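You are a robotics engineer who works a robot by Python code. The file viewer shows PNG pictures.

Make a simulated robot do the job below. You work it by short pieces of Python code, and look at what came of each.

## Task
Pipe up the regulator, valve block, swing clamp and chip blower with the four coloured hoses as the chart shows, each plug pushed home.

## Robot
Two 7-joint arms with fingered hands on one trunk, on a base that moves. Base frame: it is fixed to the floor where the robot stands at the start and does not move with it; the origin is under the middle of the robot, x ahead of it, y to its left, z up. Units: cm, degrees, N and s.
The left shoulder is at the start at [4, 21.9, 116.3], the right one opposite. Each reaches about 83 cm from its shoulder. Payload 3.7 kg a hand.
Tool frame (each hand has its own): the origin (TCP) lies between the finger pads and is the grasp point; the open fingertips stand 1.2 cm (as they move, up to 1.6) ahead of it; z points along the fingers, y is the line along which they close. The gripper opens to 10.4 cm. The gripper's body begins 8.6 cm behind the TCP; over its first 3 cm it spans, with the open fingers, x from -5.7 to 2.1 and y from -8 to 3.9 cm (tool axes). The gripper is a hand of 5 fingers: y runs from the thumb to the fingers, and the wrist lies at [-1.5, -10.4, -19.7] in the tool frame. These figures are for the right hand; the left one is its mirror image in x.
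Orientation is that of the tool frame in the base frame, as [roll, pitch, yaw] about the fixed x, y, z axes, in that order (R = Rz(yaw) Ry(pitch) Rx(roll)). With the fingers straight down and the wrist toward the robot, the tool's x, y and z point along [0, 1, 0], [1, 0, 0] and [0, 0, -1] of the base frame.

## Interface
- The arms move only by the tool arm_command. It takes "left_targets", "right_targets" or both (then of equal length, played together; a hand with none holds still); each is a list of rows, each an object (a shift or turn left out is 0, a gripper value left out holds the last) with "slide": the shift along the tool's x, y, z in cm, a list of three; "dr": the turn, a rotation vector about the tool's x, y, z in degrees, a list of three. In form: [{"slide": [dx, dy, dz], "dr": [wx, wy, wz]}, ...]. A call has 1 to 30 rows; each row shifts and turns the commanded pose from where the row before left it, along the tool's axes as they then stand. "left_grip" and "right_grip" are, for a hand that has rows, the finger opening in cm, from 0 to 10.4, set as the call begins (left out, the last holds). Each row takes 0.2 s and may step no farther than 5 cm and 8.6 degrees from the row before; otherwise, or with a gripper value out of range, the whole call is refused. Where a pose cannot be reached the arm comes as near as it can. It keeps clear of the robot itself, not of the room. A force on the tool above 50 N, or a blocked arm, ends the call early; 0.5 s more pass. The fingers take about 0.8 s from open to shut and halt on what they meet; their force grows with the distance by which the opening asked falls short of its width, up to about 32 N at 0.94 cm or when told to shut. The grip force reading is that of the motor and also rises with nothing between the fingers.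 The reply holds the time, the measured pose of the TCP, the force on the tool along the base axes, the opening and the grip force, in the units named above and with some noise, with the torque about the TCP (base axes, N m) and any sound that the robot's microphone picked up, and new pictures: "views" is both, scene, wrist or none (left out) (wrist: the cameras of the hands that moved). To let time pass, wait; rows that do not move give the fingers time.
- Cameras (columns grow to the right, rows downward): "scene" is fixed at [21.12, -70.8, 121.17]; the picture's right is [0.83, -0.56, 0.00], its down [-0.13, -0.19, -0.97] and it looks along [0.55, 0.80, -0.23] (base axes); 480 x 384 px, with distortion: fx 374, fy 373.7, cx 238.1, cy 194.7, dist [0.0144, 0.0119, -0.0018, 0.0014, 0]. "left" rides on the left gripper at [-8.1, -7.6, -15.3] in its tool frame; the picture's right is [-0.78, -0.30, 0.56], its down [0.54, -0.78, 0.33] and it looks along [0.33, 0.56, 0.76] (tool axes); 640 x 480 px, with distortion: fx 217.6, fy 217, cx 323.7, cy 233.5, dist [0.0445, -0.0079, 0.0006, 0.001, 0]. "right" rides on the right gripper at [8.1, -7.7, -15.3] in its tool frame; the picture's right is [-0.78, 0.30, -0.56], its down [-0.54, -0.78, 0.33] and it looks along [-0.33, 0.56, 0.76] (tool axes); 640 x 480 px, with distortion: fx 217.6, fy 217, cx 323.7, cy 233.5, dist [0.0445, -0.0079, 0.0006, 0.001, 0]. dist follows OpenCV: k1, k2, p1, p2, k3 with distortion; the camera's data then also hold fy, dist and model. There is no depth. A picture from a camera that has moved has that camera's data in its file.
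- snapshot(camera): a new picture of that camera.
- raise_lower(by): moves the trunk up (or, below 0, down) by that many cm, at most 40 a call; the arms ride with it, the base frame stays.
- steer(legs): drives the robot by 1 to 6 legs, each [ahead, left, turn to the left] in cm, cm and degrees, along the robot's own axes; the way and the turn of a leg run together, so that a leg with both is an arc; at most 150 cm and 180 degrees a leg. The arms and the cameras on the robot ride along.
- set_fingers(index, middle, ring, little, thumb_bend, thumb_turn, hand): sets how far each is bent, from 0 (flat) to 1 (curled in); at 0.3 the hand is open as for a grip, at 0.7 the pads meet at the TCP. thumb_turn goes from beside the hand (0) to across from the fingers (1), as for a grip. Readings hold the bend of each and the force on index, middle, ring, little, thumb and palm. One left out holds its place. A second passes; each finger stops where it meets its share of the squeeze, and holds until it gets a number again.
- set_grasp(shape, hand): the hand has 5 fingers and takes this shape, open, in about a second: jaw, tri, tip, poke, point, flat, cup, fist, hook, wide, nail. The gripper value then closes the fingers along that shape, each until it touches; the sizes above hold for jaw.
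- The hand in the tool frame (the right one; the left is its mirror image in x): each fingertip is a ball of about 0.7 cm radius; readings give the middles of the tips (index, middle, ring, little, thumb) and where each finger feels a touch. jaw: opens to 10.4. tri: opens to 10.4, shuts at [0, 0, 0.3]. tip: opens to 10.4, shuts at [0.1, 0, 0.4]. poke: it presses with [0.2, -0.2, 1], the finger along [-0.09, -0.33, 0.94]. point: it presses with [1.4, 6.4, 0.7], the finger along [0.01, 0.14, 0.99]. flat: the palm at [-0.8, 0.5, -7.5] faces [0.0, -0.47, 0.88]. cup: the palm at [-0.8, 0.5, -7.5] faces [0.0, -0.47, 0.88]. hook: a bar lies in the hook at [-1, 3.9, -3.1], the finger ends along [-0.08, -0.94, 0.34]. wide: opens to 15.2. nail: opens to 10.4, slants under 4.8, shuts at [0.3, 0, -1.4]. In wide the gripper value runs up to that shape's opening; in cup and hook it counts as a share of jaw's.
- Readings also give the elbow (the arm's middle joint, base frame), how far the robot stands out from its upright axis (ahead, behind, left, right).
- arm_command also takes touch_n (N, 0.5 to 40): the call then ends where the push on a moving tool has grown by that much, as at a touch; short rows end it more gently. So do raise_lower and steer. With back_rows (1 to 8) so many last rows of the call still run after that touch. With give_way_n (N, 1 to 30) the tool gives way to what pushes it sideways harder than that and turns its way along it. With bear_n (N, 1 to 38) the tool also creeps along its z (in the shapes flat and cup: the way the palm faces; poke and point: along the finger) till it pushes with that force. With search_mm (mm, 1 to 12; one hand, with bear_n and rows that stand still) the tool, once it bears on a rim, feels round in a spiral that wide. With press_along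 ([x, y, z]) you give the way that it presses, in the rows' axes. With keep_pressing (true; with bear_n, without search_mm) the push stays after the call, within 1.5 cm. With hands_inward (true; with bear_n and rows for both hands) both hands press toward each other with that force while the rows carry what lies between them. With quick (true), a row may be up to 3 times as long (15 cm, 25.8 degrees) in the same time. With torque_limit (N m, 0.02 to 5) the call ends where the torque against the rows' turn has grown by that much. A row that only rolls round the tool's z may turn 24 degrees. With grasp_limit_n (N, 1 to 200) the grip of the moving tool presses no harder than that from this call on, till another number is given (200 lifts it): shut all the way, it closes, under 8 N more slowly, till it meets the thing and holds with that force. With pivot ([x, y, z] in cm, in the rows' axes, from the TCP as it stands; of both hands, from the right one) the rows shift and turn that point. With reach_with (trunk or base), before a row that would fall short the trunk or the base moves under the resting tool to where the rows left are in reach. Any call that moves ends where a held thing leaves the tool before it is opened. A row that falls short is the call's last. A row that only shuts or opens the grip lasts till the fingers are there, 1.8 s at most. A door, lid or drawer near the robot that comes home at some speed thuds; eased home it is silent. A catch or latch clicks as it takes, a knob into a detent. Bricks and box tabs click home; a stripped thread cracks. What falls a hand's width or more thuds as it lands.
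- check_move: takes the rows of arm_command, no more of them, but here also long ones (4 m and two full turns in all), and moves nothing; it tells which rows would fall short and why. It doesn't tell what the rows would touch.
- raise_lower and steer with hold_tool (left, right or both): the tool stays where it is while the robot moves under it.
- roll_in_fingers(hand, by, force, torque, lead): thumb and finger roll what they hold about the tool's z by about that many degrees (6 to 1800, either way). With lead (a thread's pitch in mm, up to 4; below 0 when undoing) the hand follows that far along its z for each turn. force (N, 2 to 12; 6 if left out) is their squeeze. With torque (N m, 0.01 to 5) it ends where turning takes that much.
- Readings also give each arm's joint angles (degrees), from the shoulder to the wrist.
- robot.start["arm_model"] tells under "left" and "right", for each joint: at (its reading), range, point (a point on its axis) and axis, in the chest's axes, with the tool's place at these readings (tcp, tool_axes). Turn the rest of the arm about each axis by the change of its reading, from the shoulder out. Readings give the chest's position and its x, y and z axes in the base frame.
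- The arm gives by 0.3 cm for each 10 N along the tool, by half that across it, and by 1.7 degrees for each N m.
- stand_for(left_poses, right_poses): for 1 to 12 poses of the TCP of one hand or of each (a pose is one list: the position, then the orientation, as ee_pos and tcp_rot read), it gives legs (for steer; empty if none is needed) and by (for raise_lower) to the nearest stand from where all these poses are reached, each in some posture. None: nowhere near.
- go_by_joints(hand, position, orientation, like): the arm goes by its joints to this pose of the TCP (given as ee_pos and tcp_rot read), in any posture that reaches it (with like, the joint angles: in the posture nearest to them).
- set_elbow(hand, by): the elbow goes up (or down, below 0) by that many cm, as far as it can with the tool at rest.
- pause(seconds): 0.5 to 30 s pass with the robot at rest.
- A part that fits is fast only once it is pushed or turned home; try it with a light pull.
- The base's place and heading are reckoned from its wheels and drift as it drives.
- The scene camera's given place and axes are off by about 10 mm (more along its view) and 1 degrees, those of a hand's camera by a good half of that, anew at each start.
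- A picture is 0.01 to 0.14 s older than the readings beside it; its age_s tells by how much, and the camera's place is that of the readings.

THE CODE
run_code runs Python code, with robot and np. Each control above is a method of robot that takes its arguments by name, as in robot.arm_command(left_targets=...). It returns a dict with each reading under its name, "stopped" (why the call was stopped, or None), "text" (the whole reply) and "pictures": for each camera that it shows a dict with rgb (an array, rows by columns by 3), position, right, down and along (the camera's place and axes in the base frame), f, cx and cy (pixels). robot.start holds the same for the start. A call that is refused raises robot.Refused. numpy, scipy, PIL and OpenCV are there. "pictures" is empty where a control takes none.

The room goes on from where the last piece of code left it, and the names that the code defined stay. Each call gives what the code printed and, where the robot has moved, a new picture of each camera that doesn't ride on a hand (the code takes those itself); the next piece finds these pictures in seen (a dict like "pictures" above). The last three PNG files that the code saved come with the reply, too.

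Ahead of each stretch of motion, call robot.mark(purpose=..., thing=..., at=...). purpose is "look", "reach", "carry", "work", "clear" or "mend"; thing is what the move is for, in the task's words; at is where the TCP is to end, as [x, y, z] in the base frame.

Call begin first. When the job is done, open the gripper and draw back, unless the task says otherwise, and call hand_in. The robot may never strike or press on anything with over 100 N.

Request:
begin()

```text
The code runs in /workdir/runs/start0.
t: 0.0
left_ee_pos: [53.72, 24.42, 121.41]
left_tcp_rot: [180.0, 0.1, 89.9]
left_force: [0.3, -0.2, -0.2]
left_wrist_torque: [-0.04, 0.0, 0.0]
left_gripper_width: 10.36
left_grasp_force: 0.0
left_shape: jaw
left_bend: [0.3, 0.3, 0.3, 0.3, 0.3, 0.97]
left_finger forces: [0.0, 0.0, 0.0, 0.0, 0.0, 0.0]
left_fingertips: [[-0.58, 5.84, 0.36], [1.13, 5.96, 0.33], [2.77, 5.96, -0.08], [4.26, 5.68, -1.85], [0.01, -5.92, 0.19]]
left_joint angles: [94.4, 38.2, -45.2, 88.5, 62.5, -110.1, 35.3]
left_elbow: [29.25, 40.23, 119.73]
right_ee_pos: [41.52, -9.39, 121.5]
right_tcp_rot: [-179.9, 0.0, 89.9]
right_force: [0.2, -0.8, 0.8]
right_wrist_torque: [0.02, 0.02, 0.02]
right_gripper_width: 10.34
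right_grasp_force: 0.1
right_shape: jaw
right_bend: [0.3, 0.3, 0.3, 0.3, 0.3, 0.97]
right_finger forces: [0.1, 0.1, 0.0, 0.0, 0.0, 0.0]
right_fingertips: [[0.62, 5.8, 0.36], [-1.09, 5.85, 0.38], [-2.75, 5.91, 0.0], [-4.31, 5.68, -1.96], [0.02, -5.89, 0.24]]
right_joint angles: [114.3, 32.3, -66.8, 110.0, 85.1, -108.8, 74.7]
right_elbow: [28.8, -37.27, 128.4]
trunk travel left (down, up): [-40.0, 7.1]
robot x, y, heading: [0.25, -0.03, 0.0]
stands out: [61.4, 34.3, 48.4, 44.4]
chest position: [0.34, -0.01, 116.18]
chest axes: [[1.0, 0.0, -0.0024], [0.0, 1.0, -0.0005], [0.0024, 0.0005, 1.0]]
at 0 s; pictures: scene
```

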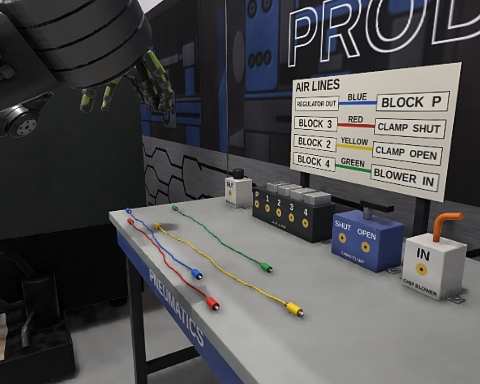

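```python
from PIL import Image
import cv2, json
print(robot.start.keys())
print(robot.start['arm_model'])
S={}
for c in ['scene','left','right']:
    r=robot.snapshot(camera=c)
    p=r['pictures'][c]
    S[c]=p
    print(c,{k:v for k,v in p.items() if k!='rgb'})
    im=Image.fromarray(p['rgb'])
    if c=='scene': im=im.resize((1440,1152),Image.LANCZOS)
    else: im=im.resize((1280,960),Image.LANCZOS)
    im.save(f'{c}.png')
```

```text
dict_keys(['stopped', 'text', 't', 'left_ee_pos', 'left_tcp_rot', 'left_force', 'left_wrist_torque', 'left_gripper_width', 'left_grasp_force', 'left_shape', 'left_bend', 'left_finger forces', 'left_fingertips', 'left_joint angles', 'left_elbow', 'right_ee_pos', 'right_tcp_rot', 'right_force', 'right_wrist_torque', 'right_gripper_width', 'right_grasp_force', 'right_shape', 'right_bend', 'right_finger forces', 'right_fingertips', 'right_joint angles', 'right_elbow', 'trunk travel left (down, up)', 'robot x, y, heading', 'stands out', 'chest position', 'chest axes', 'pictures', 'arm_model'])
{'left': {'at': [94.39, 38.2, -45.2, 88.51, 62.54, -110.13, 35.25], 'range': [[-66.0, 170.0], [-23.0, 147.0], [-147.0, 147.0], [2.0, 144.0], [-164.0, 164.0], [-115.0, 115.0], [-172.0, 172.0]], 'point': [[3.72, 15.0, 0.08], [3.72, 21.86, 0.08], [11.18, 27.74, 0.67], [29.34, 40.35, 3.53], [34.65, 36.54, 10.53], [42.65, 25.76, 25.23], [45.98, 25.75, 20.85]], 'axis': [[0.0, -1.0, -0.0005], [-0.0789, -0.0005, 0.9969], [-0.7834, -0.6184, -0.0623], [0.4903, -0.5534, -0.6733], [-0.4021, 0.5418, -0.7381], [-0.46, -0.8165, -0.3488], [-0.605, 0.0006, 0.7963]], 'slides': [False, False, False, False, False, False, False], 'tcp': [53.18, 24.24, 5.54], 'tool_axes': [[0.0005, 1.0, -0.0004], [1.0, -0.0005, 0.0039], [0.0039, -0.0004, -1.0]]}, 'right': {'at': [114.28, 32.28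, -66.85, 109.97, 85.09, -108.77, 74.67], 'range': [[-66.0, 170.0], [-23.0, 147.0], [-147.0, 147.0], [2.0, 144.0], [-164.0, 164.0], [-115.0, 115.0], [-172.0, 172.0]], 'point': [[3.72, -15.12, 0.06], [3.72, -21.97, 0.06], [11.05, -27.06, 3.38], [28.71, -37.37, 12.26], [30.39, -29.29, 17.12], [30.48, -11.11, 25.25], [33.81, -11.11, 20.87]], 'axis': [[0.0, -1.0, -0.0005], [0.4134, 0.0005, -0.9105], [0.7698, -0.5343, 0.3493], [-0.5714, -0.3328, 0.7502], [0.0045, 0.9128, 0.4084], [0.7687, -0.2644, 0.5824], [0.6041, 0.0011, -0.7969]], 'slides': [False, False, False, False, False, False, False], 'tcp': [40.98, -9.59, 5.56], 'tool_axes': [[-0.0006, 1.0, 0.0009], [1.0, 0.0006, 0.0029], [0.0029, 0.0009, -1.0]]}}
scene {'position': array([ 21.12, -70.8 , 121.17]), 'right': array([ 0.8252, -0.5648,  0.    ]), 'down': array([-0.1285, -0.1878, -0.9738]), 'along': array([ 0.55  ,  0.8036, -0.2275]), 'f': 374.0, 'cx': 238.1, 'cy': 194.7, 'fy': 373.7, 'dist': array([ 0.0144,  0.0119, -0.0018,  0.0014,  0.    ]), 'model': 'radial', 'age_s': 0.023}
left {'position': array([ 45.98,  16.16, 136.76]), 'right': array([-0.2962, -0.7771, -0.5553]), 'down': array([-0.7764,  0.5346, -0.3339]), 'along': array([ 0.5564,  0.3322, -0.7617]), 'f': 217.6, 'cx': 323.7, 'cy': 233.5, 'fy': 217.0, 'dist': array([ 0.0445, -0.0079,  0.0006,  0.001 ,  0.    ]), 'model': 'radial', 'age_s': 0.029}
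right {'position': array([ 33.97,  -1.24, 136.79]), 'right': array([ 0.2976, -0.775 ,  0.5574]), 'down': array([-0.7771, -0.5359, -0.3302]), 'along': array([ 0.5545, -0.3349, -0.7618]), 'f': 217.6, 'cx': 323.7, 'cy': 233.5, 'fy': 217.0, 'dist': array([ 0.0445, -0.0079,  0.0006,  0.001 ,  0.    ]), 'model': 'radial', 'age_s': 0.024}
at 0 s; pictures: scene.png, left.png, right.png
```

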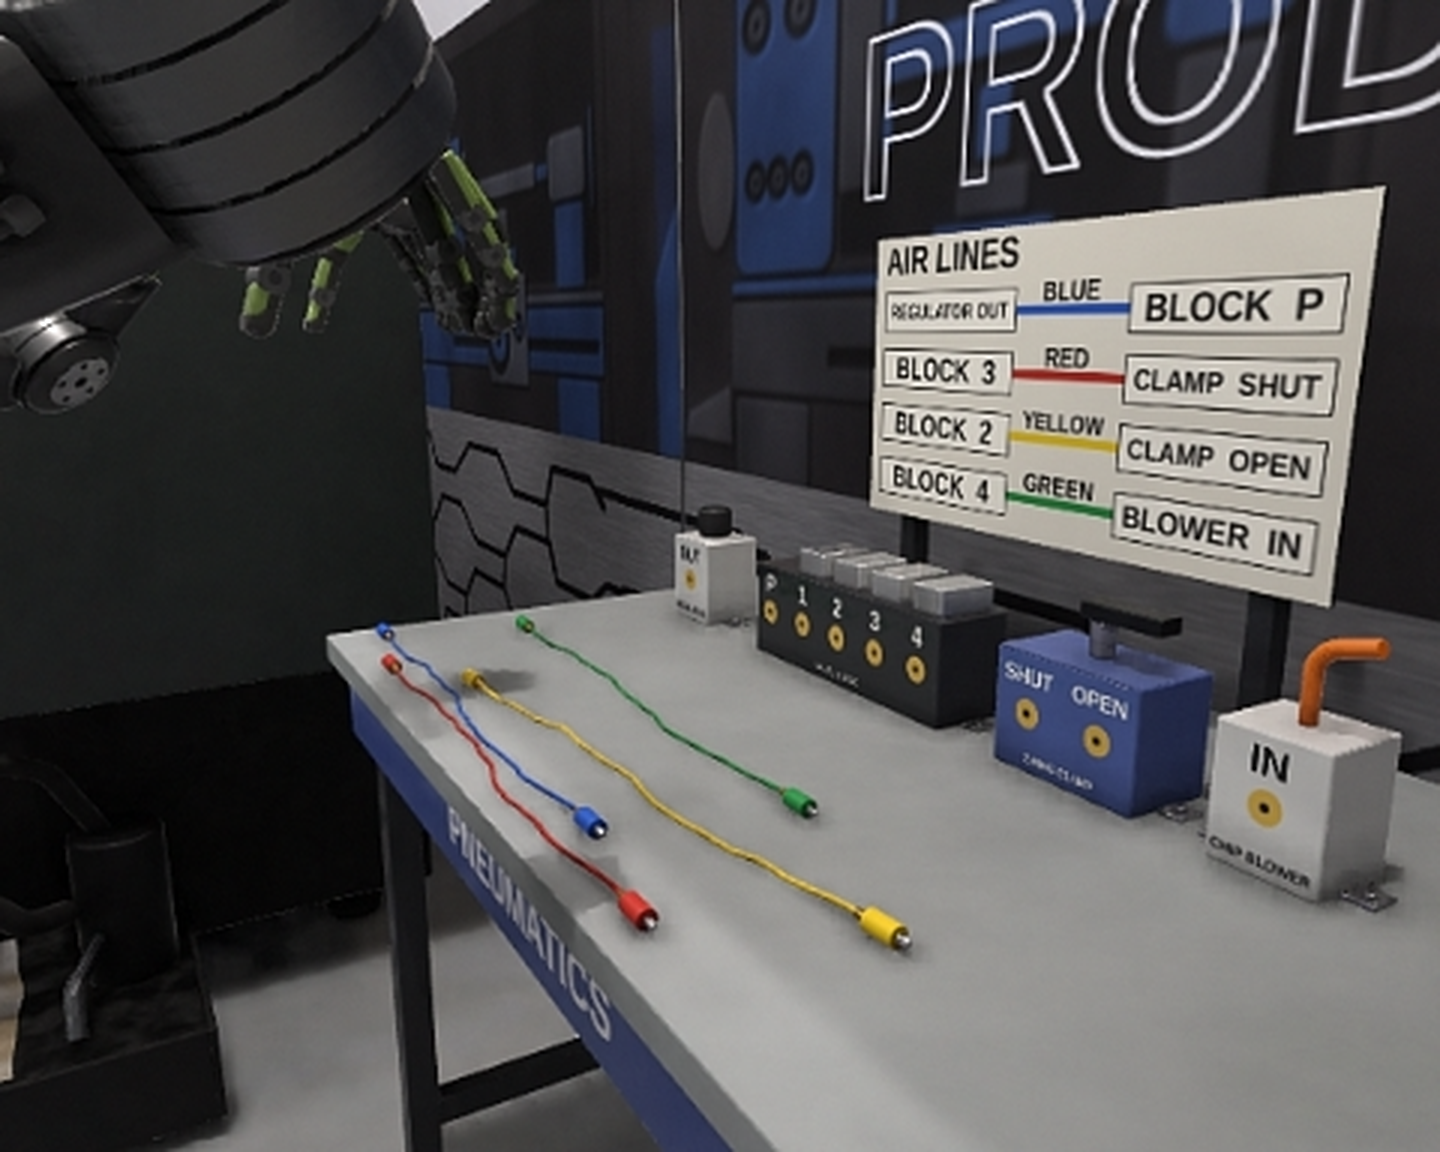

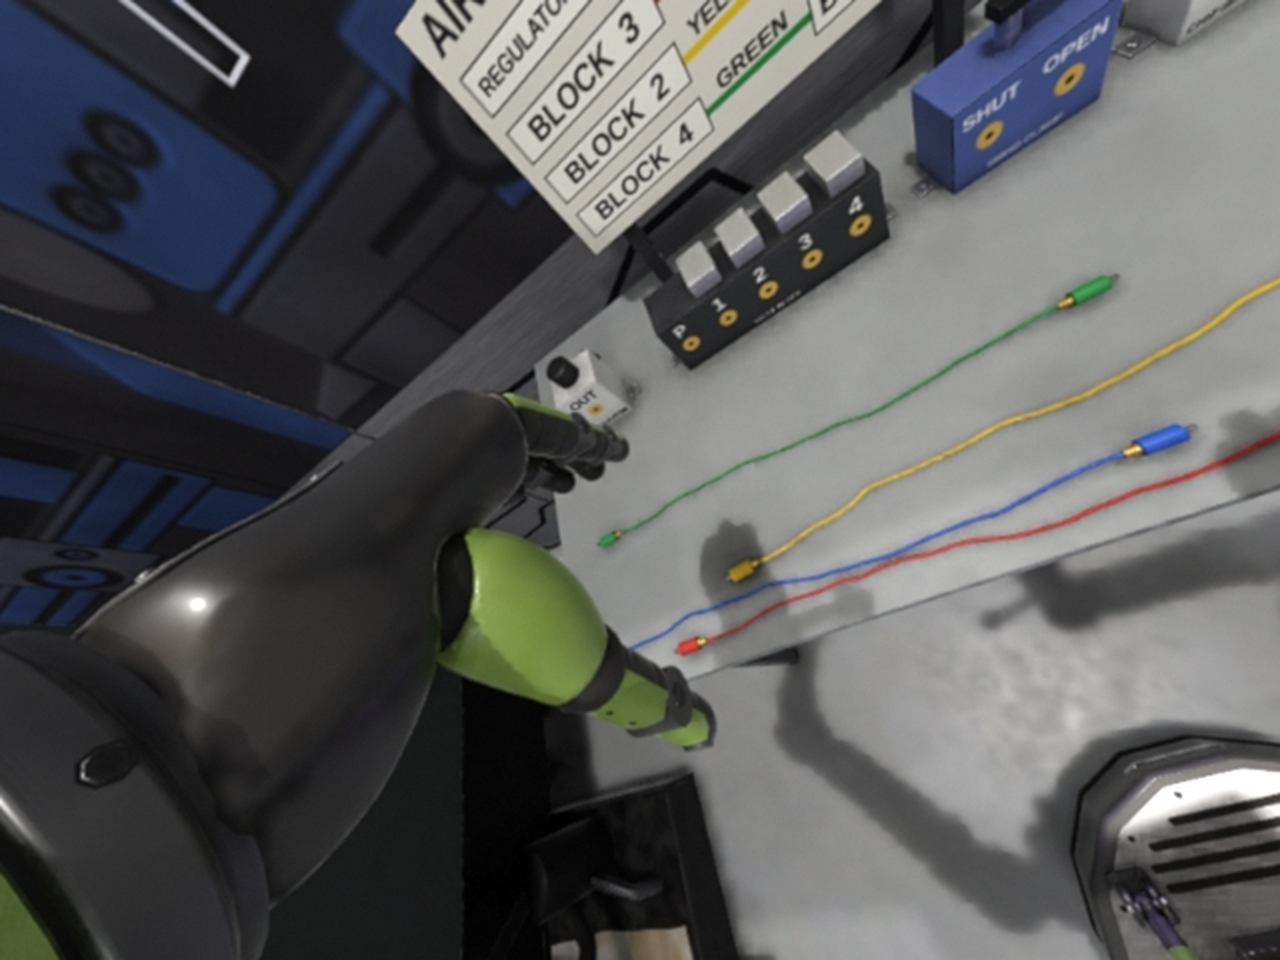

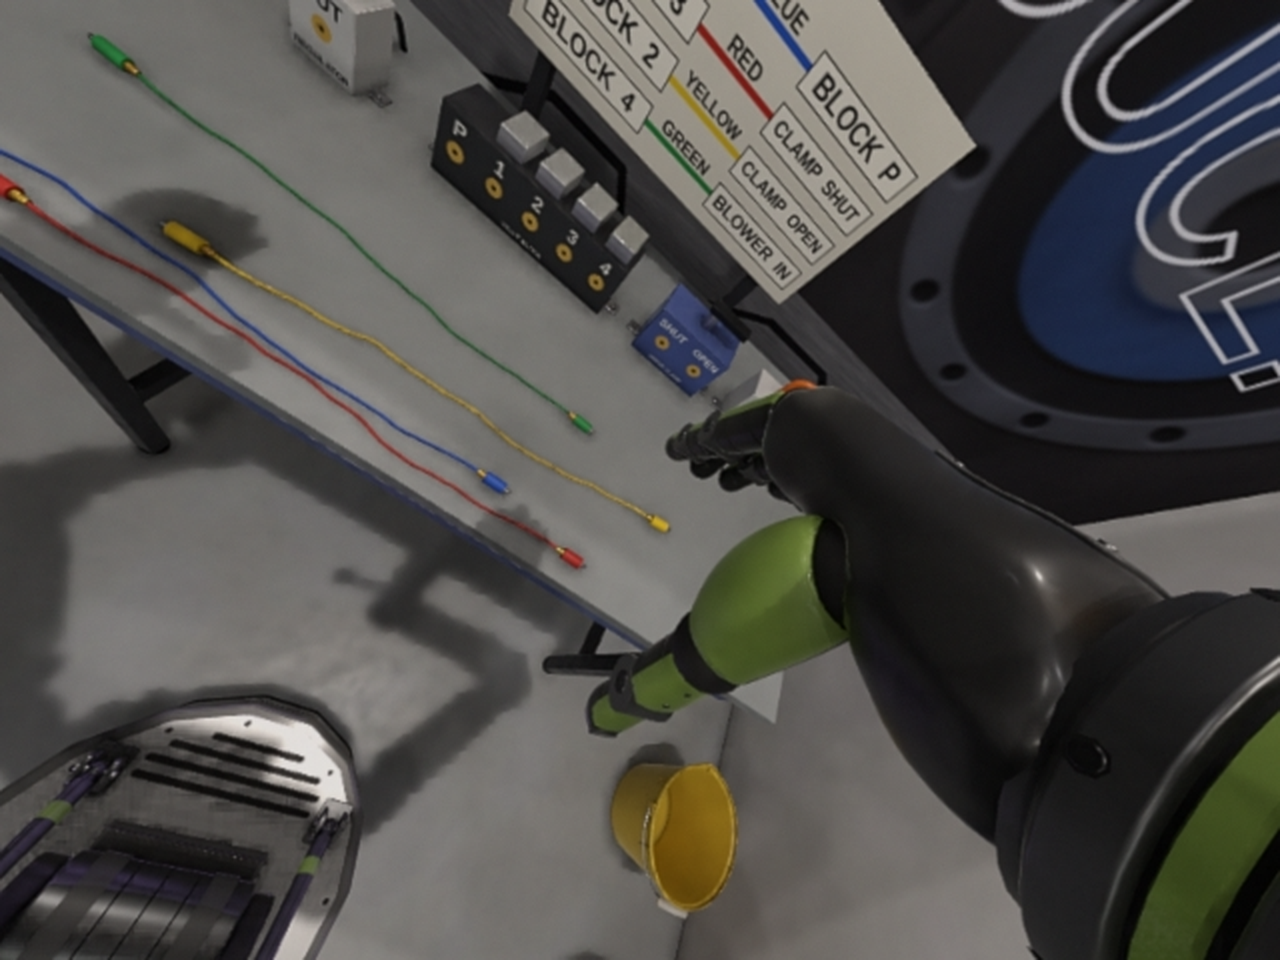

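```python
from scipy.spatial.transform import Rotation as Rot
from scipy.optimize import least_squares
def snap(c,n=4):
    ps=[robot.snapshot(camera=c)['pictures'][c] for _ in range(n)]
    p=dict(ps[-1]); p['rgb']=np.mean([q['rgb'].astype(float) for q in ps],0).round().astype(np.uint8)
    p['position']=np.mean([q['position'] for q in ps],0)
    for k in ['right','down','along']: p[k]=np.mean([q[k] for q in ps],0)
    return p
def Kof(p): return np.array([[p['f'],0,p['cx']],[0,p['fy'],p['cy']],[0,0,1.]])
def Rof(p): return np.array([p['right'],p['down'],p['along']])
def ray(p,uv):
    x=cv2.undistortPointsIter(np.array([[uv]],float),Kof(p),np.array(p['dist']),None,None,(3,100,1e-9))[0,0]
    d=Rof(p).T@np.array([x[0],x[1],1]); return np.array(p['position']),d/np.linalg.norm(d)
def proj(p,X):
    X=np.atleast_2d(np.array(X,float)); Y=(X-p['position'])@Rof(p).T
    return cv2.projectPoints(Y,np.zeros(3),np.zeros(3),Kof(p),np.array(p['dist']))[0][:,0].squeeze()
def tri(obs):
    A=np.zeros((3,3));b=np.zeros(3)
    for p,uv in obs:
        o,d=ray(p,uv);M=np.eye(3)-np.outer(d,d);A+=M;b+=M@o
    X=np.linalg.solve(A,b)
    return X,[np.round(proj(p,X)-uv,1) for p,uv in obs]
def onz(p,uv,z):
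    o,d=ray(p,uv); return o+d*(z-o[2])/d[2]
def onx(p,uv,x):
    o,d=ray(p,uv); return o+d*(x-o[0])/d[0]
def crop(p,box,s,name=None,grid=10,marks=None):
    x0,y0,x1,y1=box
    im=cv2.resize(p['rgb'][y0:y1,x0:x1],None,fx=s,fy=s,interpolation=cv2.INTER_CUBIC)
    im=np.ascontiguousarray(im)
    if grid:
        for x in range((x0//grid+1)*grid,x1,grid):
            X=int((x-x0+.5)*s); cv2.line(im,(X,0),(X,8),(255,255,0),1)
            if x%(2*grid)==0: cv2.putText(im,str(x),(X-12,20),0,.4,(255,255,0),1)
        for y in range((y0//grid+1)*grid,y1,grid):
            Y=int((y-y0+.5)*s); cv2.line(im,(0,Y),(8,Y),(255,255,0),1)
            if y%(2*grid)==0: cv2.putText(im,str(y),(10,Y+4),0,.4,(255,255,0),1)
    if marks is not None:
        for m in marks:
            cv2.drawMarker(im,(int((m[0]-x0+.5)*s),int((m[1]-y0+.5)*s)),(255,0,255),cv2.MARKER_CROSS,7,1)
    if name: Image.fromarray(im).save(name)
    return im
S={c:snap(c,6) for c in ['scene','left','right']}
np.set_printoptions(precision=2,suppress=True,linewidth=160)
def ringc(p,uv,r=6):
    # centre of brass ring
    x,y=int(round(uv[0])),int(round(uv[1]))
    a=p['rgb'][y-r:y+r+1,x-r:x+r+1].astype(float)
    w=np.clip(a[...,0]-a[...,2]-25,0,None)
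    m=(w>0.4*w.max()).astype(np.uint8)
    ys,xs=np.nonzero(m); 
    h=cv2.convexHull(np.c_[xs,ys].astype(np.int32)); M=cv2.moments(h)
    Y,X=np.mgrid[:2*r+1,:2*r+1]
    return np.array([x-r+(w*X).sum()/w.sum(),y-r+(w*Y).sum()/w.sum()])
sock0={'OUT':[(690,579),(596,409),(321,29)],'P':[(770,611),(691,343),(455,152)],'1':[(802,624),(728,317),(493,187)],'2':[(836,637),(768,289),(529,221)],'3':[(874,653),(812,258),(564,252)],'4':[(915,669),(860,224),(596,282)],'SHUT':[(1027,714),(989,134),(661,343)],'OPEN':[(1097,741),(1069,79),(693,371)],'IN':[(1264,807),None,None]}
O={}
for k,v in sock0.items():
    obs=[]
    for c,uv,s in zip(['scene','left','right'],v,[3,2,2]):
        if uv is None: continue
        u=ringc(S[c],(np.array(uv)+.5)/s-.5,7 if k in('IN','SHUT','OPEN') else 6); obs.append((S[c],u)); O[k,c]=u
    if len(obs)>1: print(k,*tri(obs), tri(obs[1:])[0])
crop(S['scene'],(100,180,340,340),6,'a.png'); crop(S['left'],(280,110,640,350),4,'b.png');crop(S['right'],(0,0,360,300),4,'c.png')
```

```text
OUT [93.99 40.24 91.  ] [array([ 1.3, -0.3]), array([2.6, 0.8]), array([-3.4, -5.2])] [101.28  44.33  85.01]
P [92.52 22.25 91.07] [array([ 1.4, -0.4]), array([2.4, 1. ]), array([-1.9, -3.1])] [97.13 23.3  87.3 ]
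1 [92.06 16.22 91.09] [array([ 1.4, -0.5]), array([2.3, 1.1]), array([-1.5, -2.6])] [95.91 16.66 87.94]
2 [91.5  10.22 91.16] [array([ 1.5, -0.6]), array([2.3, 1.2]), array([-1.3, -2.2])] [94.95 10.23 88.36]
3 [91.    4.22 91.2 ] [array([ 1.5, -0.7]), array([2.2, 1.3]), array([-1. , -1.8])] [93.9   3.89 88.87]
4 [90.54 -1.78 91.21] [array([ 1.5, -0.8]), array([2.1, 1.4]), array([-0.8, -1.5])] [93.03 -2.34 89.24]
SHUT [ 89.42 -15.3   91.27] [array([ 1.6, -1.1]), array([2. , 1.6]), array([-0.6, -1. ])] [ 91.28 -16.2   89.84]
OPEN [ 88.85 -22.27  91.31] [array([ 1.7, -1.2]), array([2. , 1.8]), array([-0.5, -0.9])] [ 90.51 -23.3   90.04]
at 0 s; pictures: a.png, b.png, c.png
```

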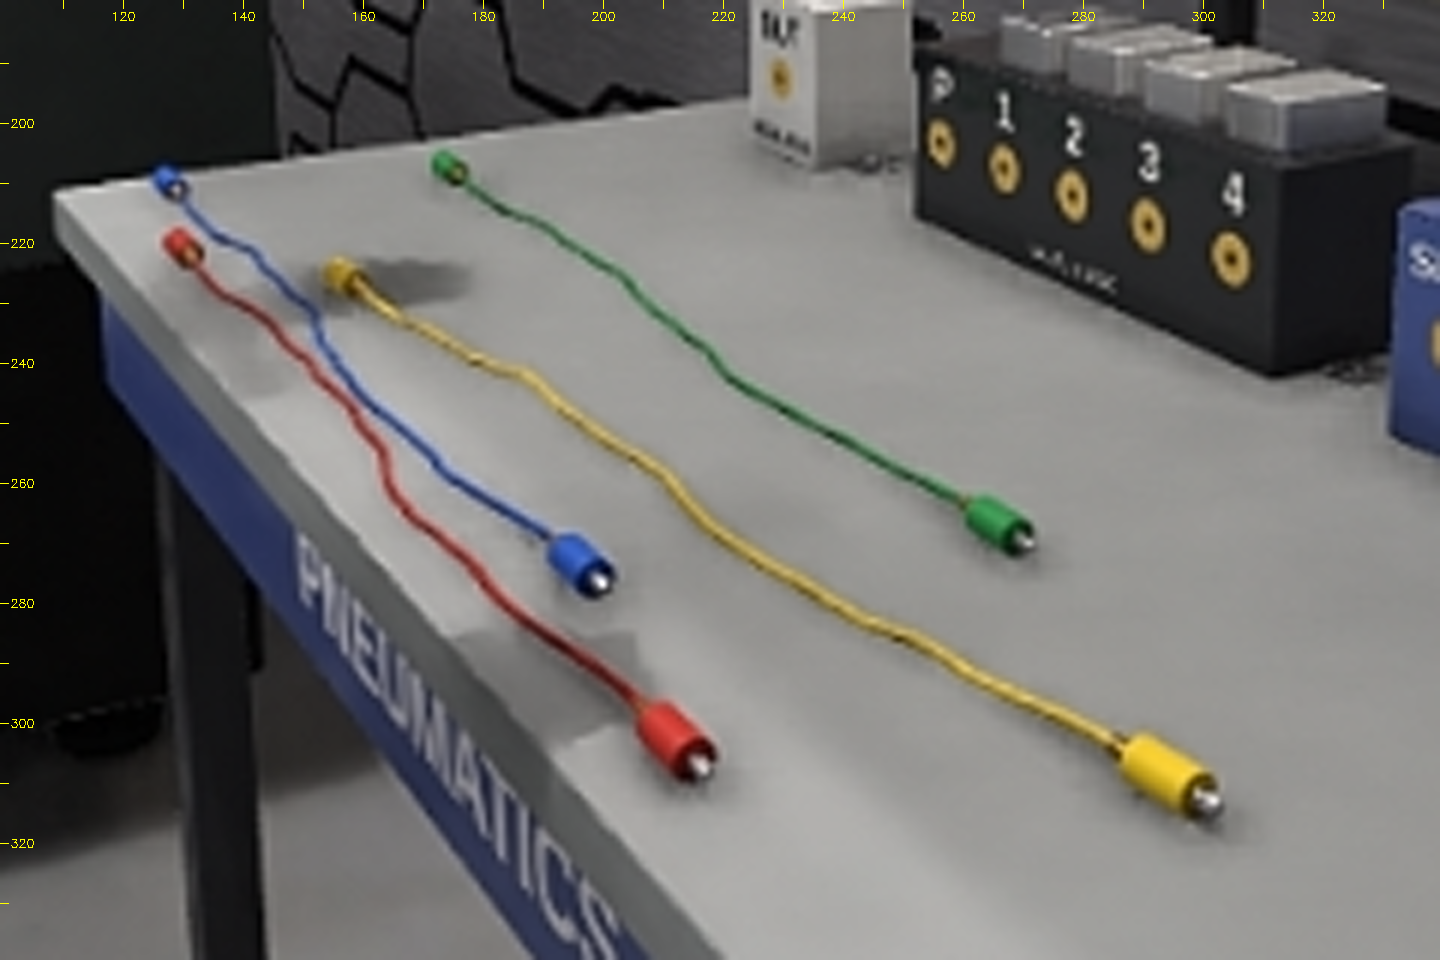

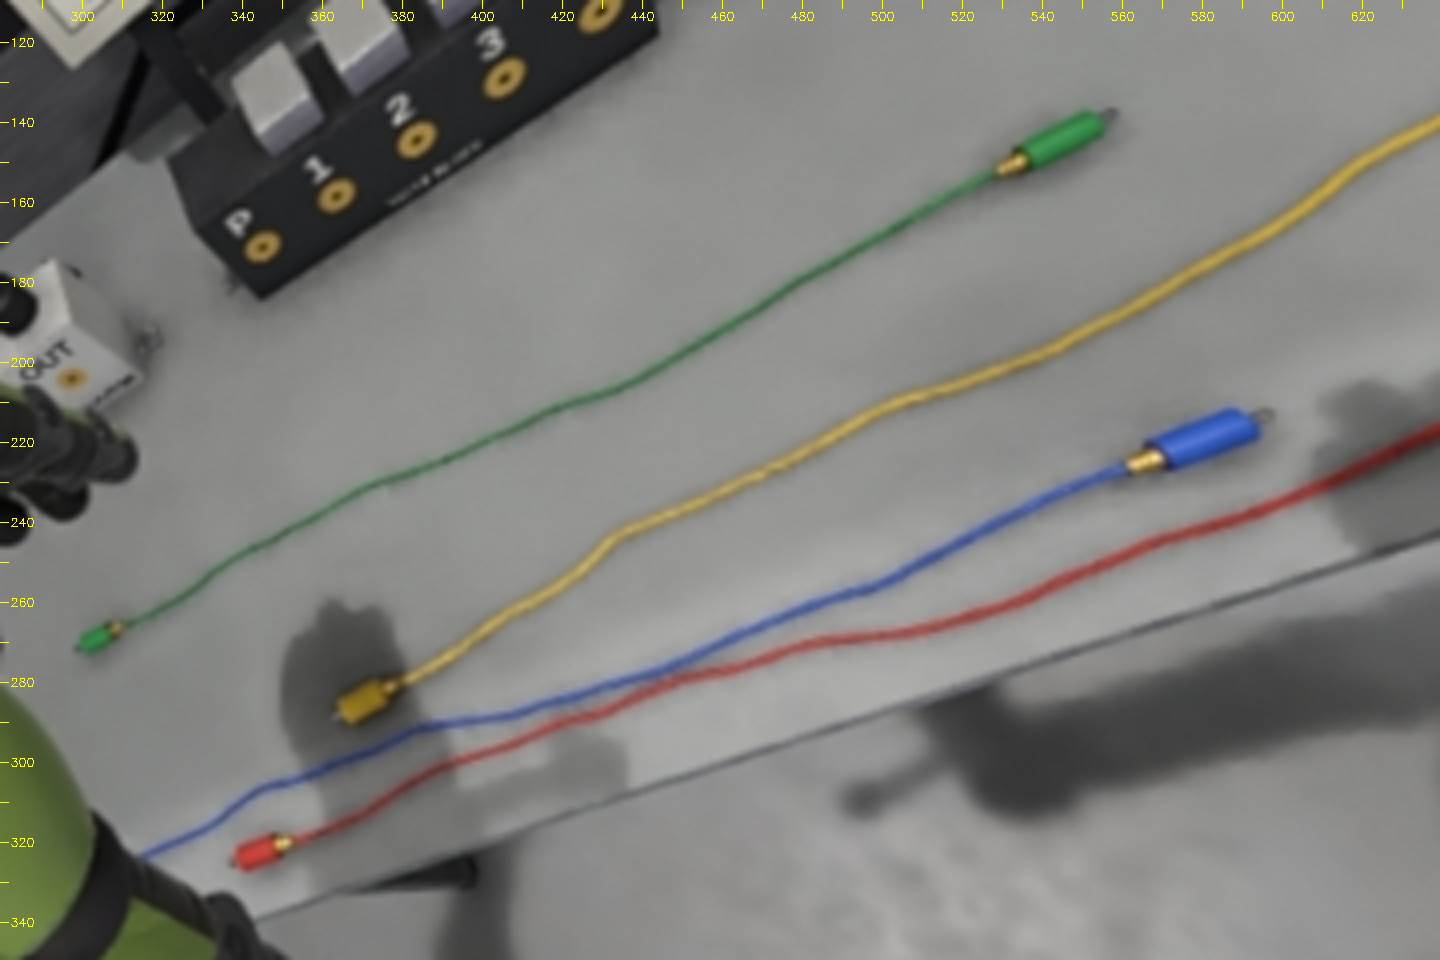

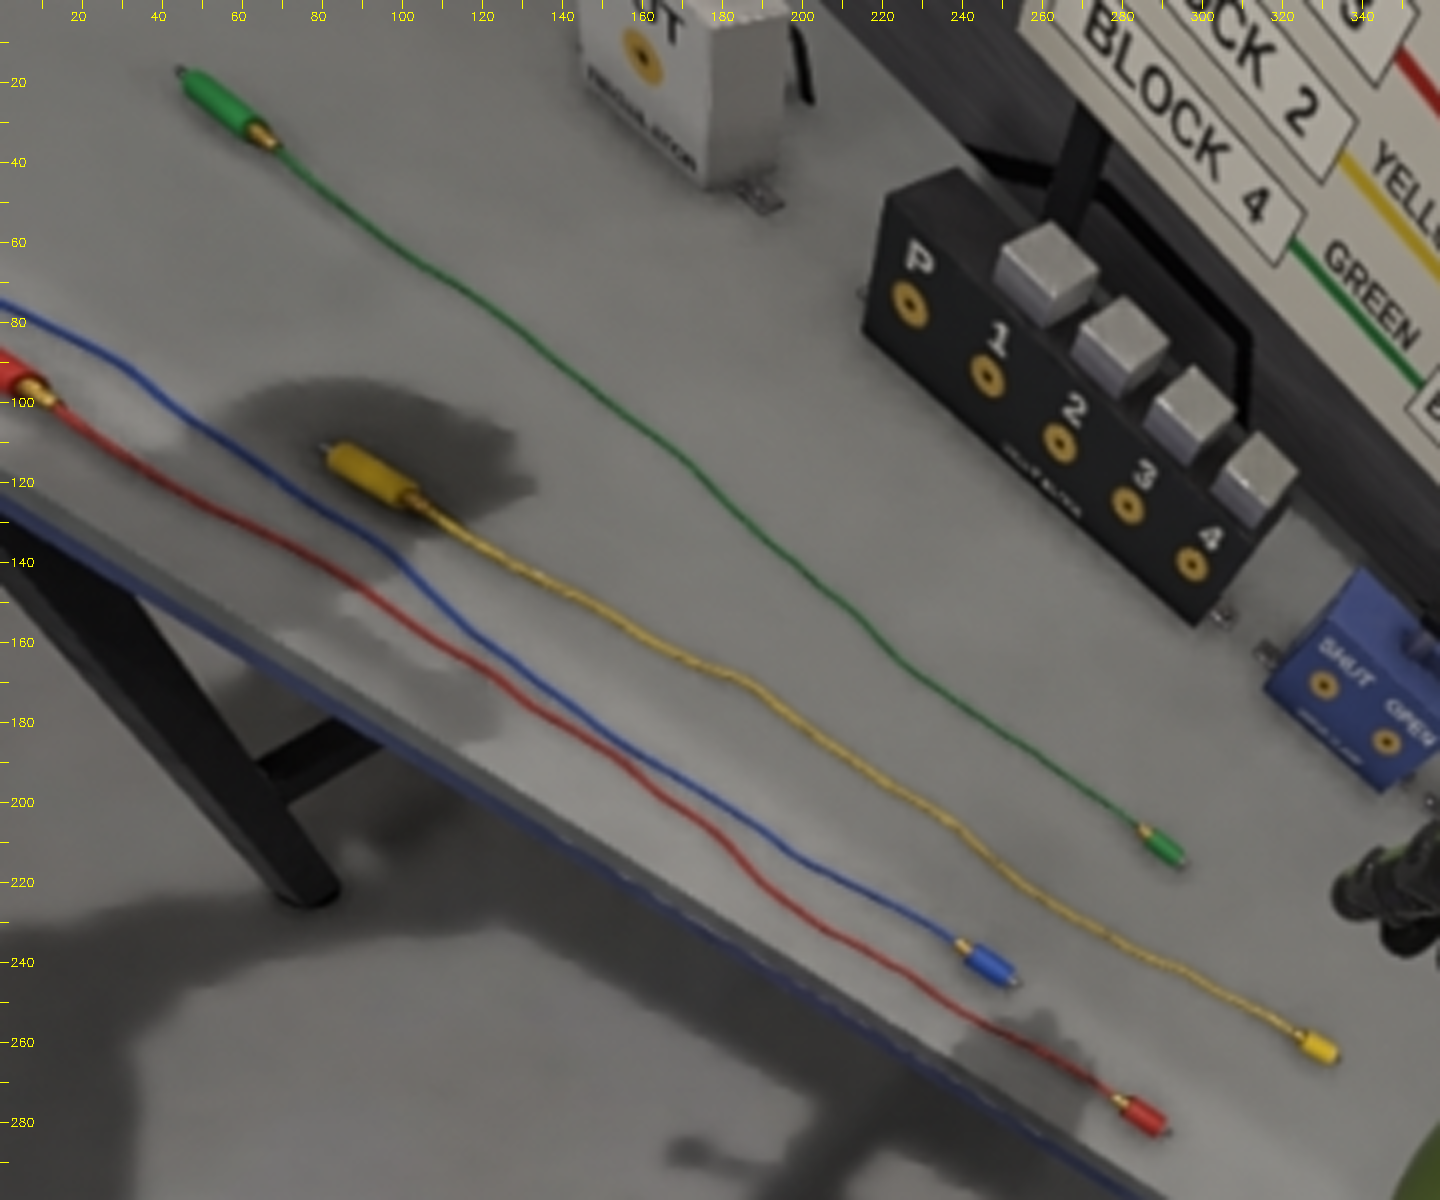

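```python
def colw(rgb,col):
    a=rgb.astype(float);R,G,B=a[...,0],a[...,1],a[...,2];s=R+G+B+30
    if col=='r': return (R-np.maximum(G,B)*1.0)/s*(G<0.55*R)
    if col=='g': return (G-np.maximum(R,B))/s
    if col=='b': return (B-np.maximum(R,G))/s
    if col=='y': return (np.minimum(R,G)-B)/s
def blob(p,uv,col,r=16,op=5,up=4):
    x,y=int(round(uv[0])),int(round(uv[1]))
    x0,y0=max(x-r,0),max(y-r,0)
    a=cv2.resize(p['rgb'][y0:y+r+1,x0:x+r+1],None,fx=up,fy=up,interpolation=cv2.INTER_CUBIC)
    w=colw(a,col); c=w[(y-y0)*up-3:(y-y0)*up+7,(x-x0)*up-3:(x-x0)*up+7].mean()
    m=(w>0.5*c).astype(np.uint8)
    m=cv2.morphologyEx(m,cv2.MORPH_OPEN,cv2.getStructuringElement(cv2.MORPH_ELLIPSE,(op*up//1|1,op*up//1|1)))
    n,l=cv2.connectedComponents(m); k=l[(y-y0)*up+up//2,(x-x0)*up+up//2]
    ys,xs=np.nonzero(l==k)
    h=cv2.convexHull(np.c_[xs,ys].astype(np.int32)); M=cv2.moments(h)
    return np.array([x0+(M['m10']/M['m00']+.5)/up-.5,y0+(M['m01']/M['m00']+.5)/up-.5])
pl0={'gL':[(174,207),(303,269),(54,25)],'gR':[(266,267),(544,144),(290,211)],'yL':[(156,225),(369,285),(92,118)],'yR':[(294,309),None,(329,261)],'bL':[(127.5,209.5),None,None],'bR':[(196,273),(580,219),(246,240)],'rL':[(129.5,220.5),(343,322),None],'rR':[(212,303),None,(285,278)]}
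for k,v in pl0.items():
    obs=[]
    for c,uv in zip(['scene','left','right'],v):
        if uv is None: continue
        u=blob(S[c],uv,k[0],op=3 if c=='scene' and k[1]=='L' or k=='gL' and c=='left' or k=='gR' and c=='right' else 4); O[k,c]=u; obs.append((S[c],u)); print(k,c,u)
    if len(obs)>1: print('   ',k,*tri(obs))
crop(S['scene'],(210,50,480,320),5,'a.png'); crop(S['left'],(190,0,640,220),3,'b.png');crop(S['right'],(130,0,500,220),4,'c.png')
```

```text
gL scene [173.59 206.85]
gL left [303.51 269.5 ]
gL right [54.04 24.95]
    gL [75.09 47.58 86.79] [array([ 1.6, -0. ]), array([2.4, 0.6]), array([-6. , -5.4])]
gR scene [264.87 266.31]
gR left [545.29 144.29]
gR right [290.66 211.64]
    gR [ 69.81 -10.9   87.14] [array([ 2. , -0.9]), array([2.4, 1.2]), array([-1. , -0.5])]
yL scene [157.36 226.16]
yL left [370.86 284.78]
yL right [ 94.64 119.8 ]
    yL [61.95 30.86 86.42] [array([1.6, 0.2]), array([2.4, 0.1]), array([-5.4, -3.2])]
yR scene [292.52 308.01]
yR right [328.81 261.35]
    yR [ 62.56 -27.48  87.23] [array([ 1.4, -1.2]), array([-0.8,  0.7])]
bL scene [127.11 208.41]
bR scene [195.17 272.72]
bR left [581.32 219.07]
bR right [247.12 241.1 ]
    bR [55.56 -5.11 87.01] [array([ 2.1, -0.5]), array([3. , 0.8]), array([-1.6, -0.2])]
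rL scene [129.18 220.  ]
rL left [343.7  323.04]
    rL [56.86 41.61 86.63] [array([ 1. , -0.2]), array([0.2, 1.4])]
rR scene [210.91 302.1 ]
rR right [285.71 278.97]
    rR [ 51.82 -17.78  87.22] [array([ 1.6, -0.9]), array([-1.,  1.])]
at 0 s; pictures: a.png, b.png, c.png
```

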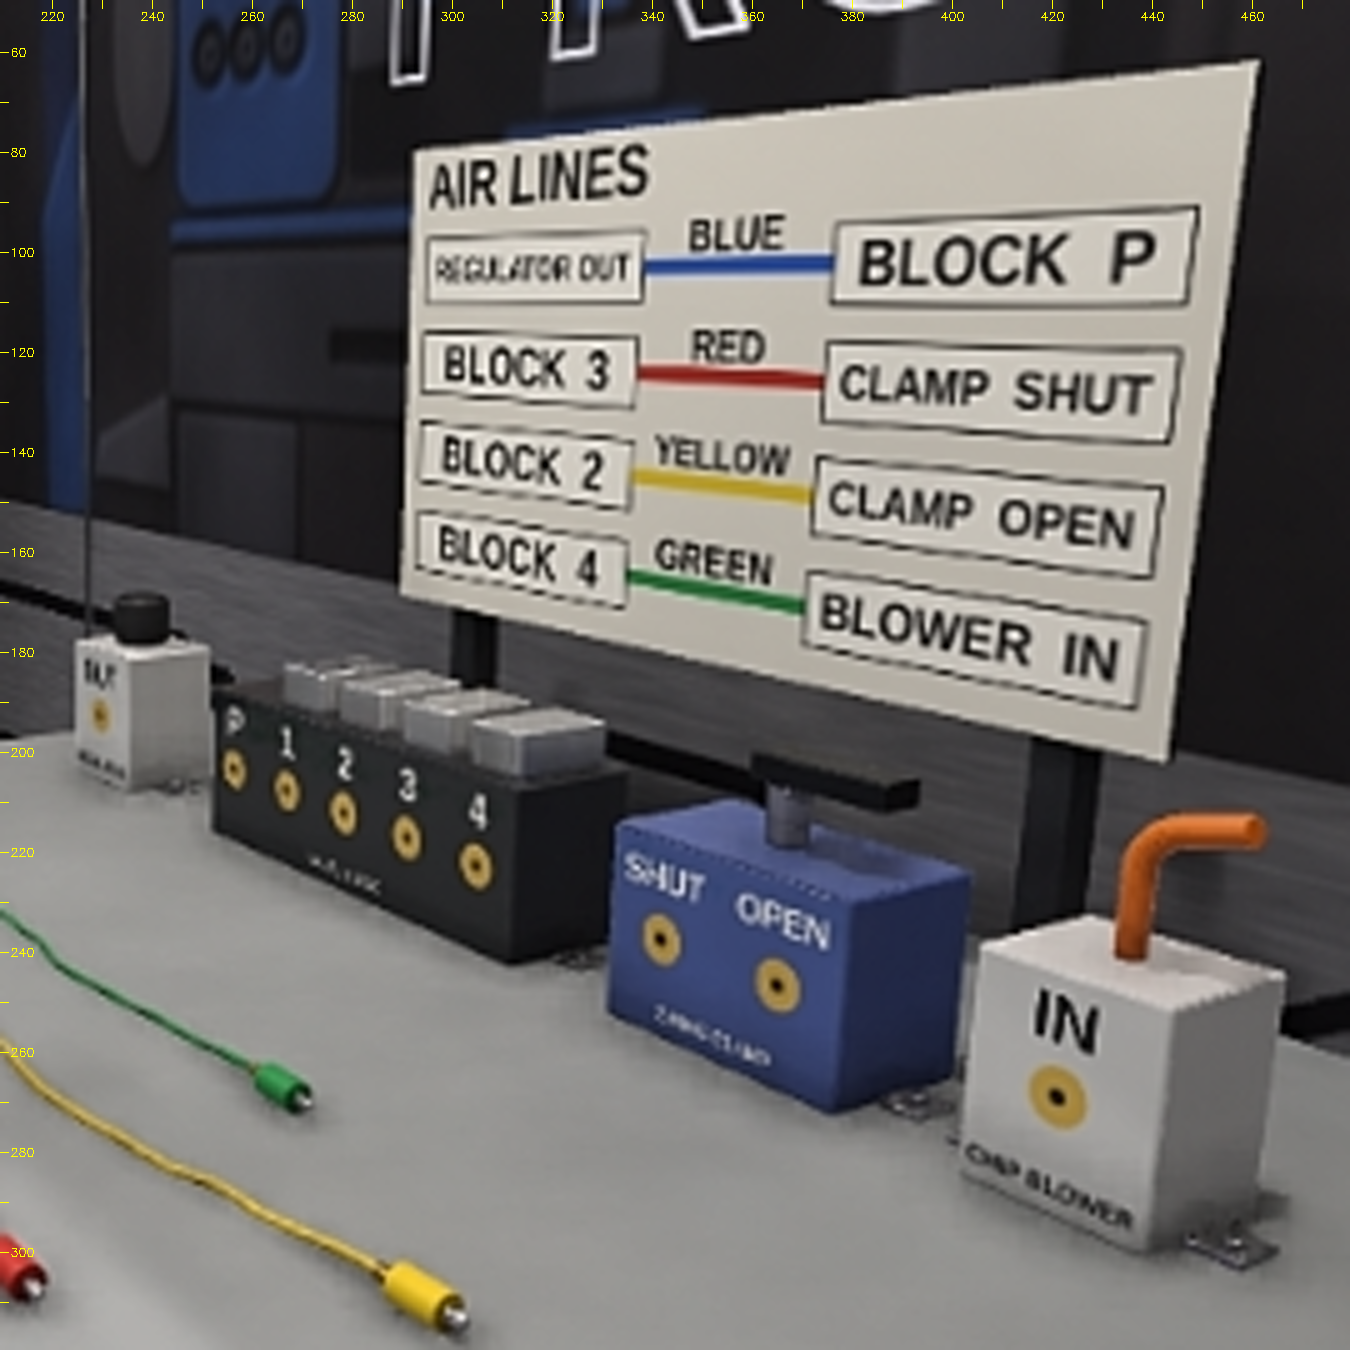

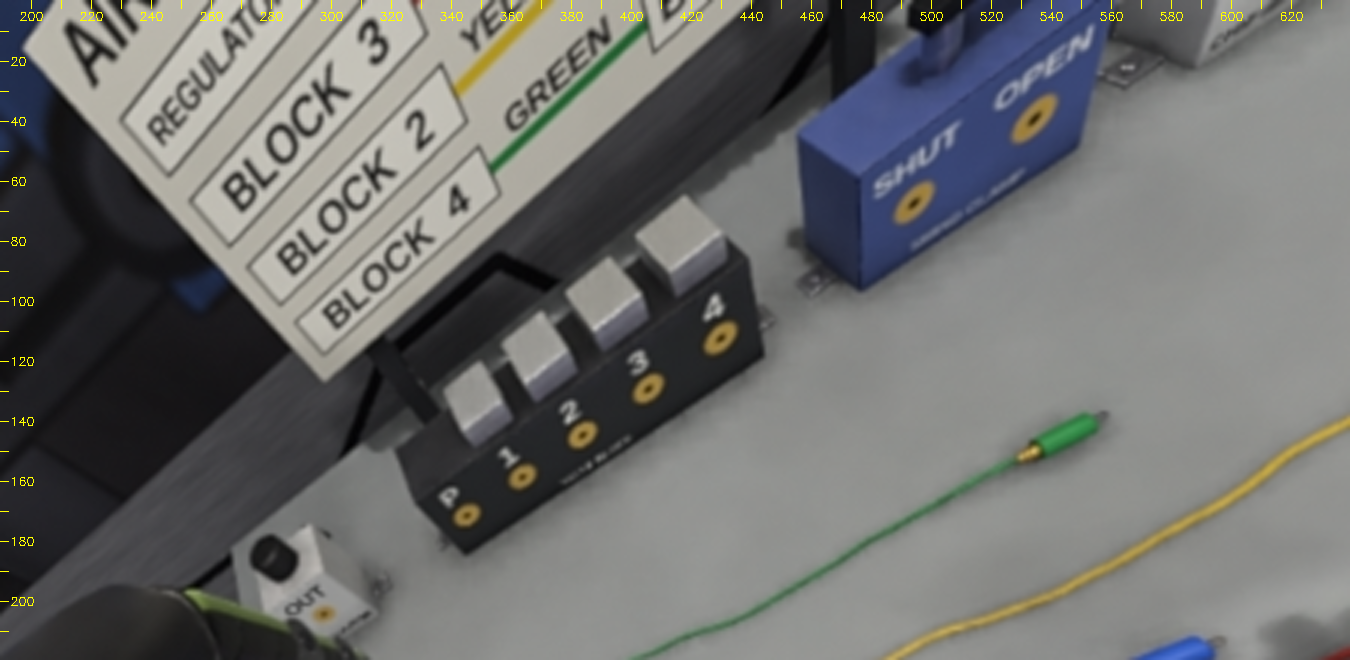

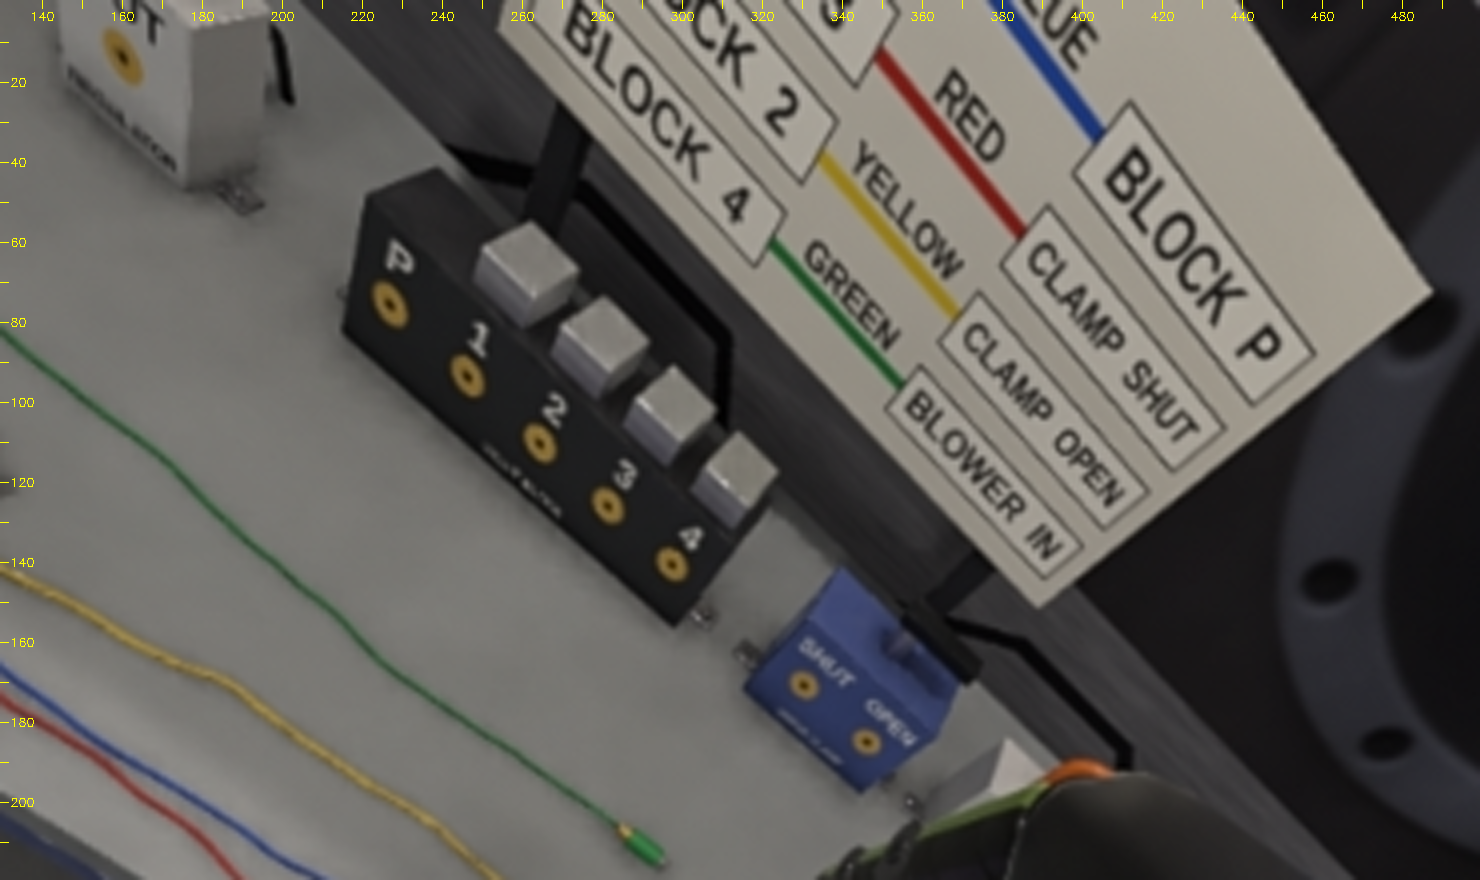

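```python
cv={'scene':(210,50,5),'left':(190,0,3),'right':(130,0,4)}
ex={'cTL':[(414,151),(22,48),None],'cBL':[(400,595),(324,381),None],'cTR':[(1260,59),None,(1433,291)],'cBR':[(1170,763),None,(1039,608)],
'tB1':[(213,830),(466,555),(342,331)],'tB2':[(511,964),(765,355),(675,628)],'tC1':[(607,1012),(862,291),(743,688)],'tC2':[(833,1113),(1079,149),(862,793)],'tI1':[(960,1176),(1196,66),None],'tR2':[(132,791),None,(186,190)],'tI2':[(1146,1253),None,None],
'gr1':[(628,575),(492,170),(772,241)],'gr2':[(805,607),(646,24),(902,385)]}
for k,v in ex.items():
    for c,uv in zip(['scene','left','right'],v):
        if uv: x0,y0,s=cv[c]; O[k,c]=np.array([x0+(uv[0]+.5)/s-.5,y0+(uv[1]+.5)/s-.5])
def corr(p,d):
    q=dict(p); R=Rof(p); 
    U,_,Vt=np.linalg.svd(R); R=U@Vt
    q['position']=p['position']+R.T@d[:3]
    R2=Rot.from_rotvec(np.radians(d[3:])).as_matrix()@R
    q['right'],q['down'],q['along']=R2; return q
names=sorted({k for k,c in O}); cams=['scene','left','right']
X0=[]
for k in names:
    obs=[(S[c],O[k,c]) for c in cams if (k,c) in O]
    X0.append(tri(obs)[0] if len(obs)>1 else onz(*obs[0],91.3 if k=='IN' else 87))
X0=np.array(X0)
socks=['OUT','P','1','2','3','4','SHUT','OPEN','IN']
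def res(x):
    D=x[:18].reshape(3,6); zs,zp,zt=x[18:21]; X=dict(zip(names,x[21:].reshape(-1,3)))
    Q={c:corr(S[c],d) for c,d in zip(cams,D)}
    r=[]
    for (k,c),uv in O.items():
        sg=0.15 if k in socks else (0.8 if k in pl0 else 0.5)
        r+=list((proj(Q[c],X[k])-uv)/sg)
    r+=list(D[0]/[.7,.7,1.2,.7,.7,.7])+list(D[1]/[.4,.4,.6,.4,.4,.4])+list(D[2]/[.4,.4,.6,.4,.4,.4])
    for k in names:
        if k in socks: r.append((X[k][2]-zs)/.02)
        if k in pl0: r.append((X[k][2]-zp)/.05)
        if k[0]=='t': r.append((X[k][2]-zt)/.05)
    r+=[(X['cTL'][2]-X['cTR'][2])/.05,(X['cBL'][2]-X['cBR'][2])/.05]
    r+=list((X['cTL']-X['cBL'])[:2]/.3)+list((X['cTR']-X['cBR'])[:2]/.3)
    return np.array(r)
sol=least_squares(res,np.r_[np.zeros(18),91,87,86,X0.ravel()],loss='soft_l1')
x=sol.x; D=dict(zip(cams,x[:18].reshape(3,6))); print(D,x[18:21],sol.cost)
W=dict(zip(names,x[21:].reshape(-1,3)))
Q={c:corr(S[c],D[c]) for c in cams}
for k in names: print(k,W[k],[np.round(proj(Q[c],W[k])-O[k,c],1) for c in cams if (k,c) in O])
for a,b in zip(socks,socks[1:]): d=W[a]-W[b]; print(a,b,np.linalg.norm(d),np.degrees(np.arctan2(d[0],d[1])))
```

```text
{'scene': array([ 0.19, -0.08,  0.09, -0.09, -0.09, -0.04]), 'left': array([ 0.18,  0.13,  0.5 ,  0.09, -0.18, -0.11]), 'right': array([ 0.12, -0.09, -0.64, -0.19,  0.53, -0.27])} [91.13 87.   86.3 ] 8.908878036124445
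1 [92.18 16.53 91.13] [array([-0.1, -0.1]), array([-0., -0.]), array([0., 0.])]
2 [91.67 10.53 91.13] [array([0., 0.]), array([ 0., -0.]), array([-0., -0.])]
3 [91.18  4.51 91.14] [array([0., 0.]), array([-0. ,  0.1]), array([0., 0.])]
4 [90.71 -1.5  91.13] [array([-0., -0.]), array([-0.,  0.]), array([0., 0.])]
IN [ 87.93 -35.57  91.13] [array([0., 0.])]
OPEN [ 89.02 -22.06  91.13] [array([-0.,  0.]), array([-0., -0.]), array([ 0., -0.])]
OUT [94.11 40.55 91.13] [array([0., 0.]), array([ 0., -0.]), array([-0., -0.])]
P [92.65 22.56 91.13] [array([-0., -0.]), array([ 0., -0.]), array([-0., -0.])]
SHUT [ 89.6  -15.06  91.13] [array([-0., -0.]), array([-0.,  0.]), array([0.1, 0. ])]
bL [60.86 55.28 87.  ] [array([-0.,  0.])]
bR [55.66 -4.71 86.99] [array([ 0.1, -0.1]), array([ 0.1, -0. ]), array([-0.2, -0.1])]
cBL [110.83  27.12 100.31] [array([ 0.2, -0.2]), array([0. , 0.3])]
cBR [106.31 -29.06 100.31] [array([-0.1, -0.1]), array([0. , 0.1])]
cTL [110.79  27.22 130.37] [array([ 0. , -0.1]), array([ 0., -0.])]
cTR [106.2  -28.94 130.37] [array([ 0.1, -0.1]), array([-0.2,  0. ])]
gL [75.19 47.99 87.  ] [array([0.1, 0. ]), array([-0.5,  0.3]), array([0.1, 0.2])]
gR [ 69.95 -10.59  87.  ] [array([0.2, 0.1]), array([-0. ,  0.1]), array([-0. ,  0.1])]
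gr1 [109.04   5.15 104.45] [array([-0.1,  0.2]), array([-0.1, -0.3]), array([-0.2,  0.1])]
gr2 [107.97  -8.18 104.45] [array([-0.,  0.]), array([-0.1, -0.1]), array([-0.1,  0.1])]
rL [56.9 41.1 87. ] [array([0.3, 0. ]), array([0. , 0.2])]
rR [ 52.1  -17.35  87.  ] [array([0.1, 0.1]), array([-0.1,  0. ])]
tB1 [93.08 25.33 86.3 ] [array([ 0. , -0.1]), array([-0.1,  0.1]), array([0. , 0.1])]
tB2 [90.67 -4.45 86.31] [array([0.1, 0.4]), array([-0.,  0.]), array([-0.1, -0. ])]
tC1 [ 89.99 -11.74  86.3 ] [array([ 0.2, -0.2]), array([-0. ,  0.1]), array([-0.1,  0.2])]
tC2 [ 88.85 -25.43  86.3 ] [array([-0.2,  0.2]), array([-0.1, -0.8]), array([-0.4,  0.1])]
tI1 [ 88.39 -31.82  86.29] [array([ 0.3, -0.7]), array([0.2, 0.5])]
tI2 [ 88.04 -39.41  86.3 ] [array([0., 0.])]
tR2 [94.18 36.72 86.29] [array([-0.2, -0.1]), array([ 0.2, -0.1])]
yL [61.86 30.99 86.99] [array([-0.3, -0.7]), array([ 0.2, -0.2]), array([-0. , -0.1])]
yR [ 62.9  -27.17  86.99] [array([ 0.1, -0.1]), array([-0.1,  0.1])]
OUT P 18.05612479557649 4.627478137561318
P 1 6.047835818151595 4.44869638764885
1 2 6.013409903691076 4.923092280463525
2 3 6.040101006144283 4.608043454531147
3 4 6.0284382641774386 4.461586112859908
4 SHUT 13.610067471823383 4.702965828209075
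SHUT OPEN 7.0210081079304905 4.7102604052834876
OPEN IN 13.557780119521809 4.626180333159979
at 0 s; pictures: none, as the robot has not moved
```

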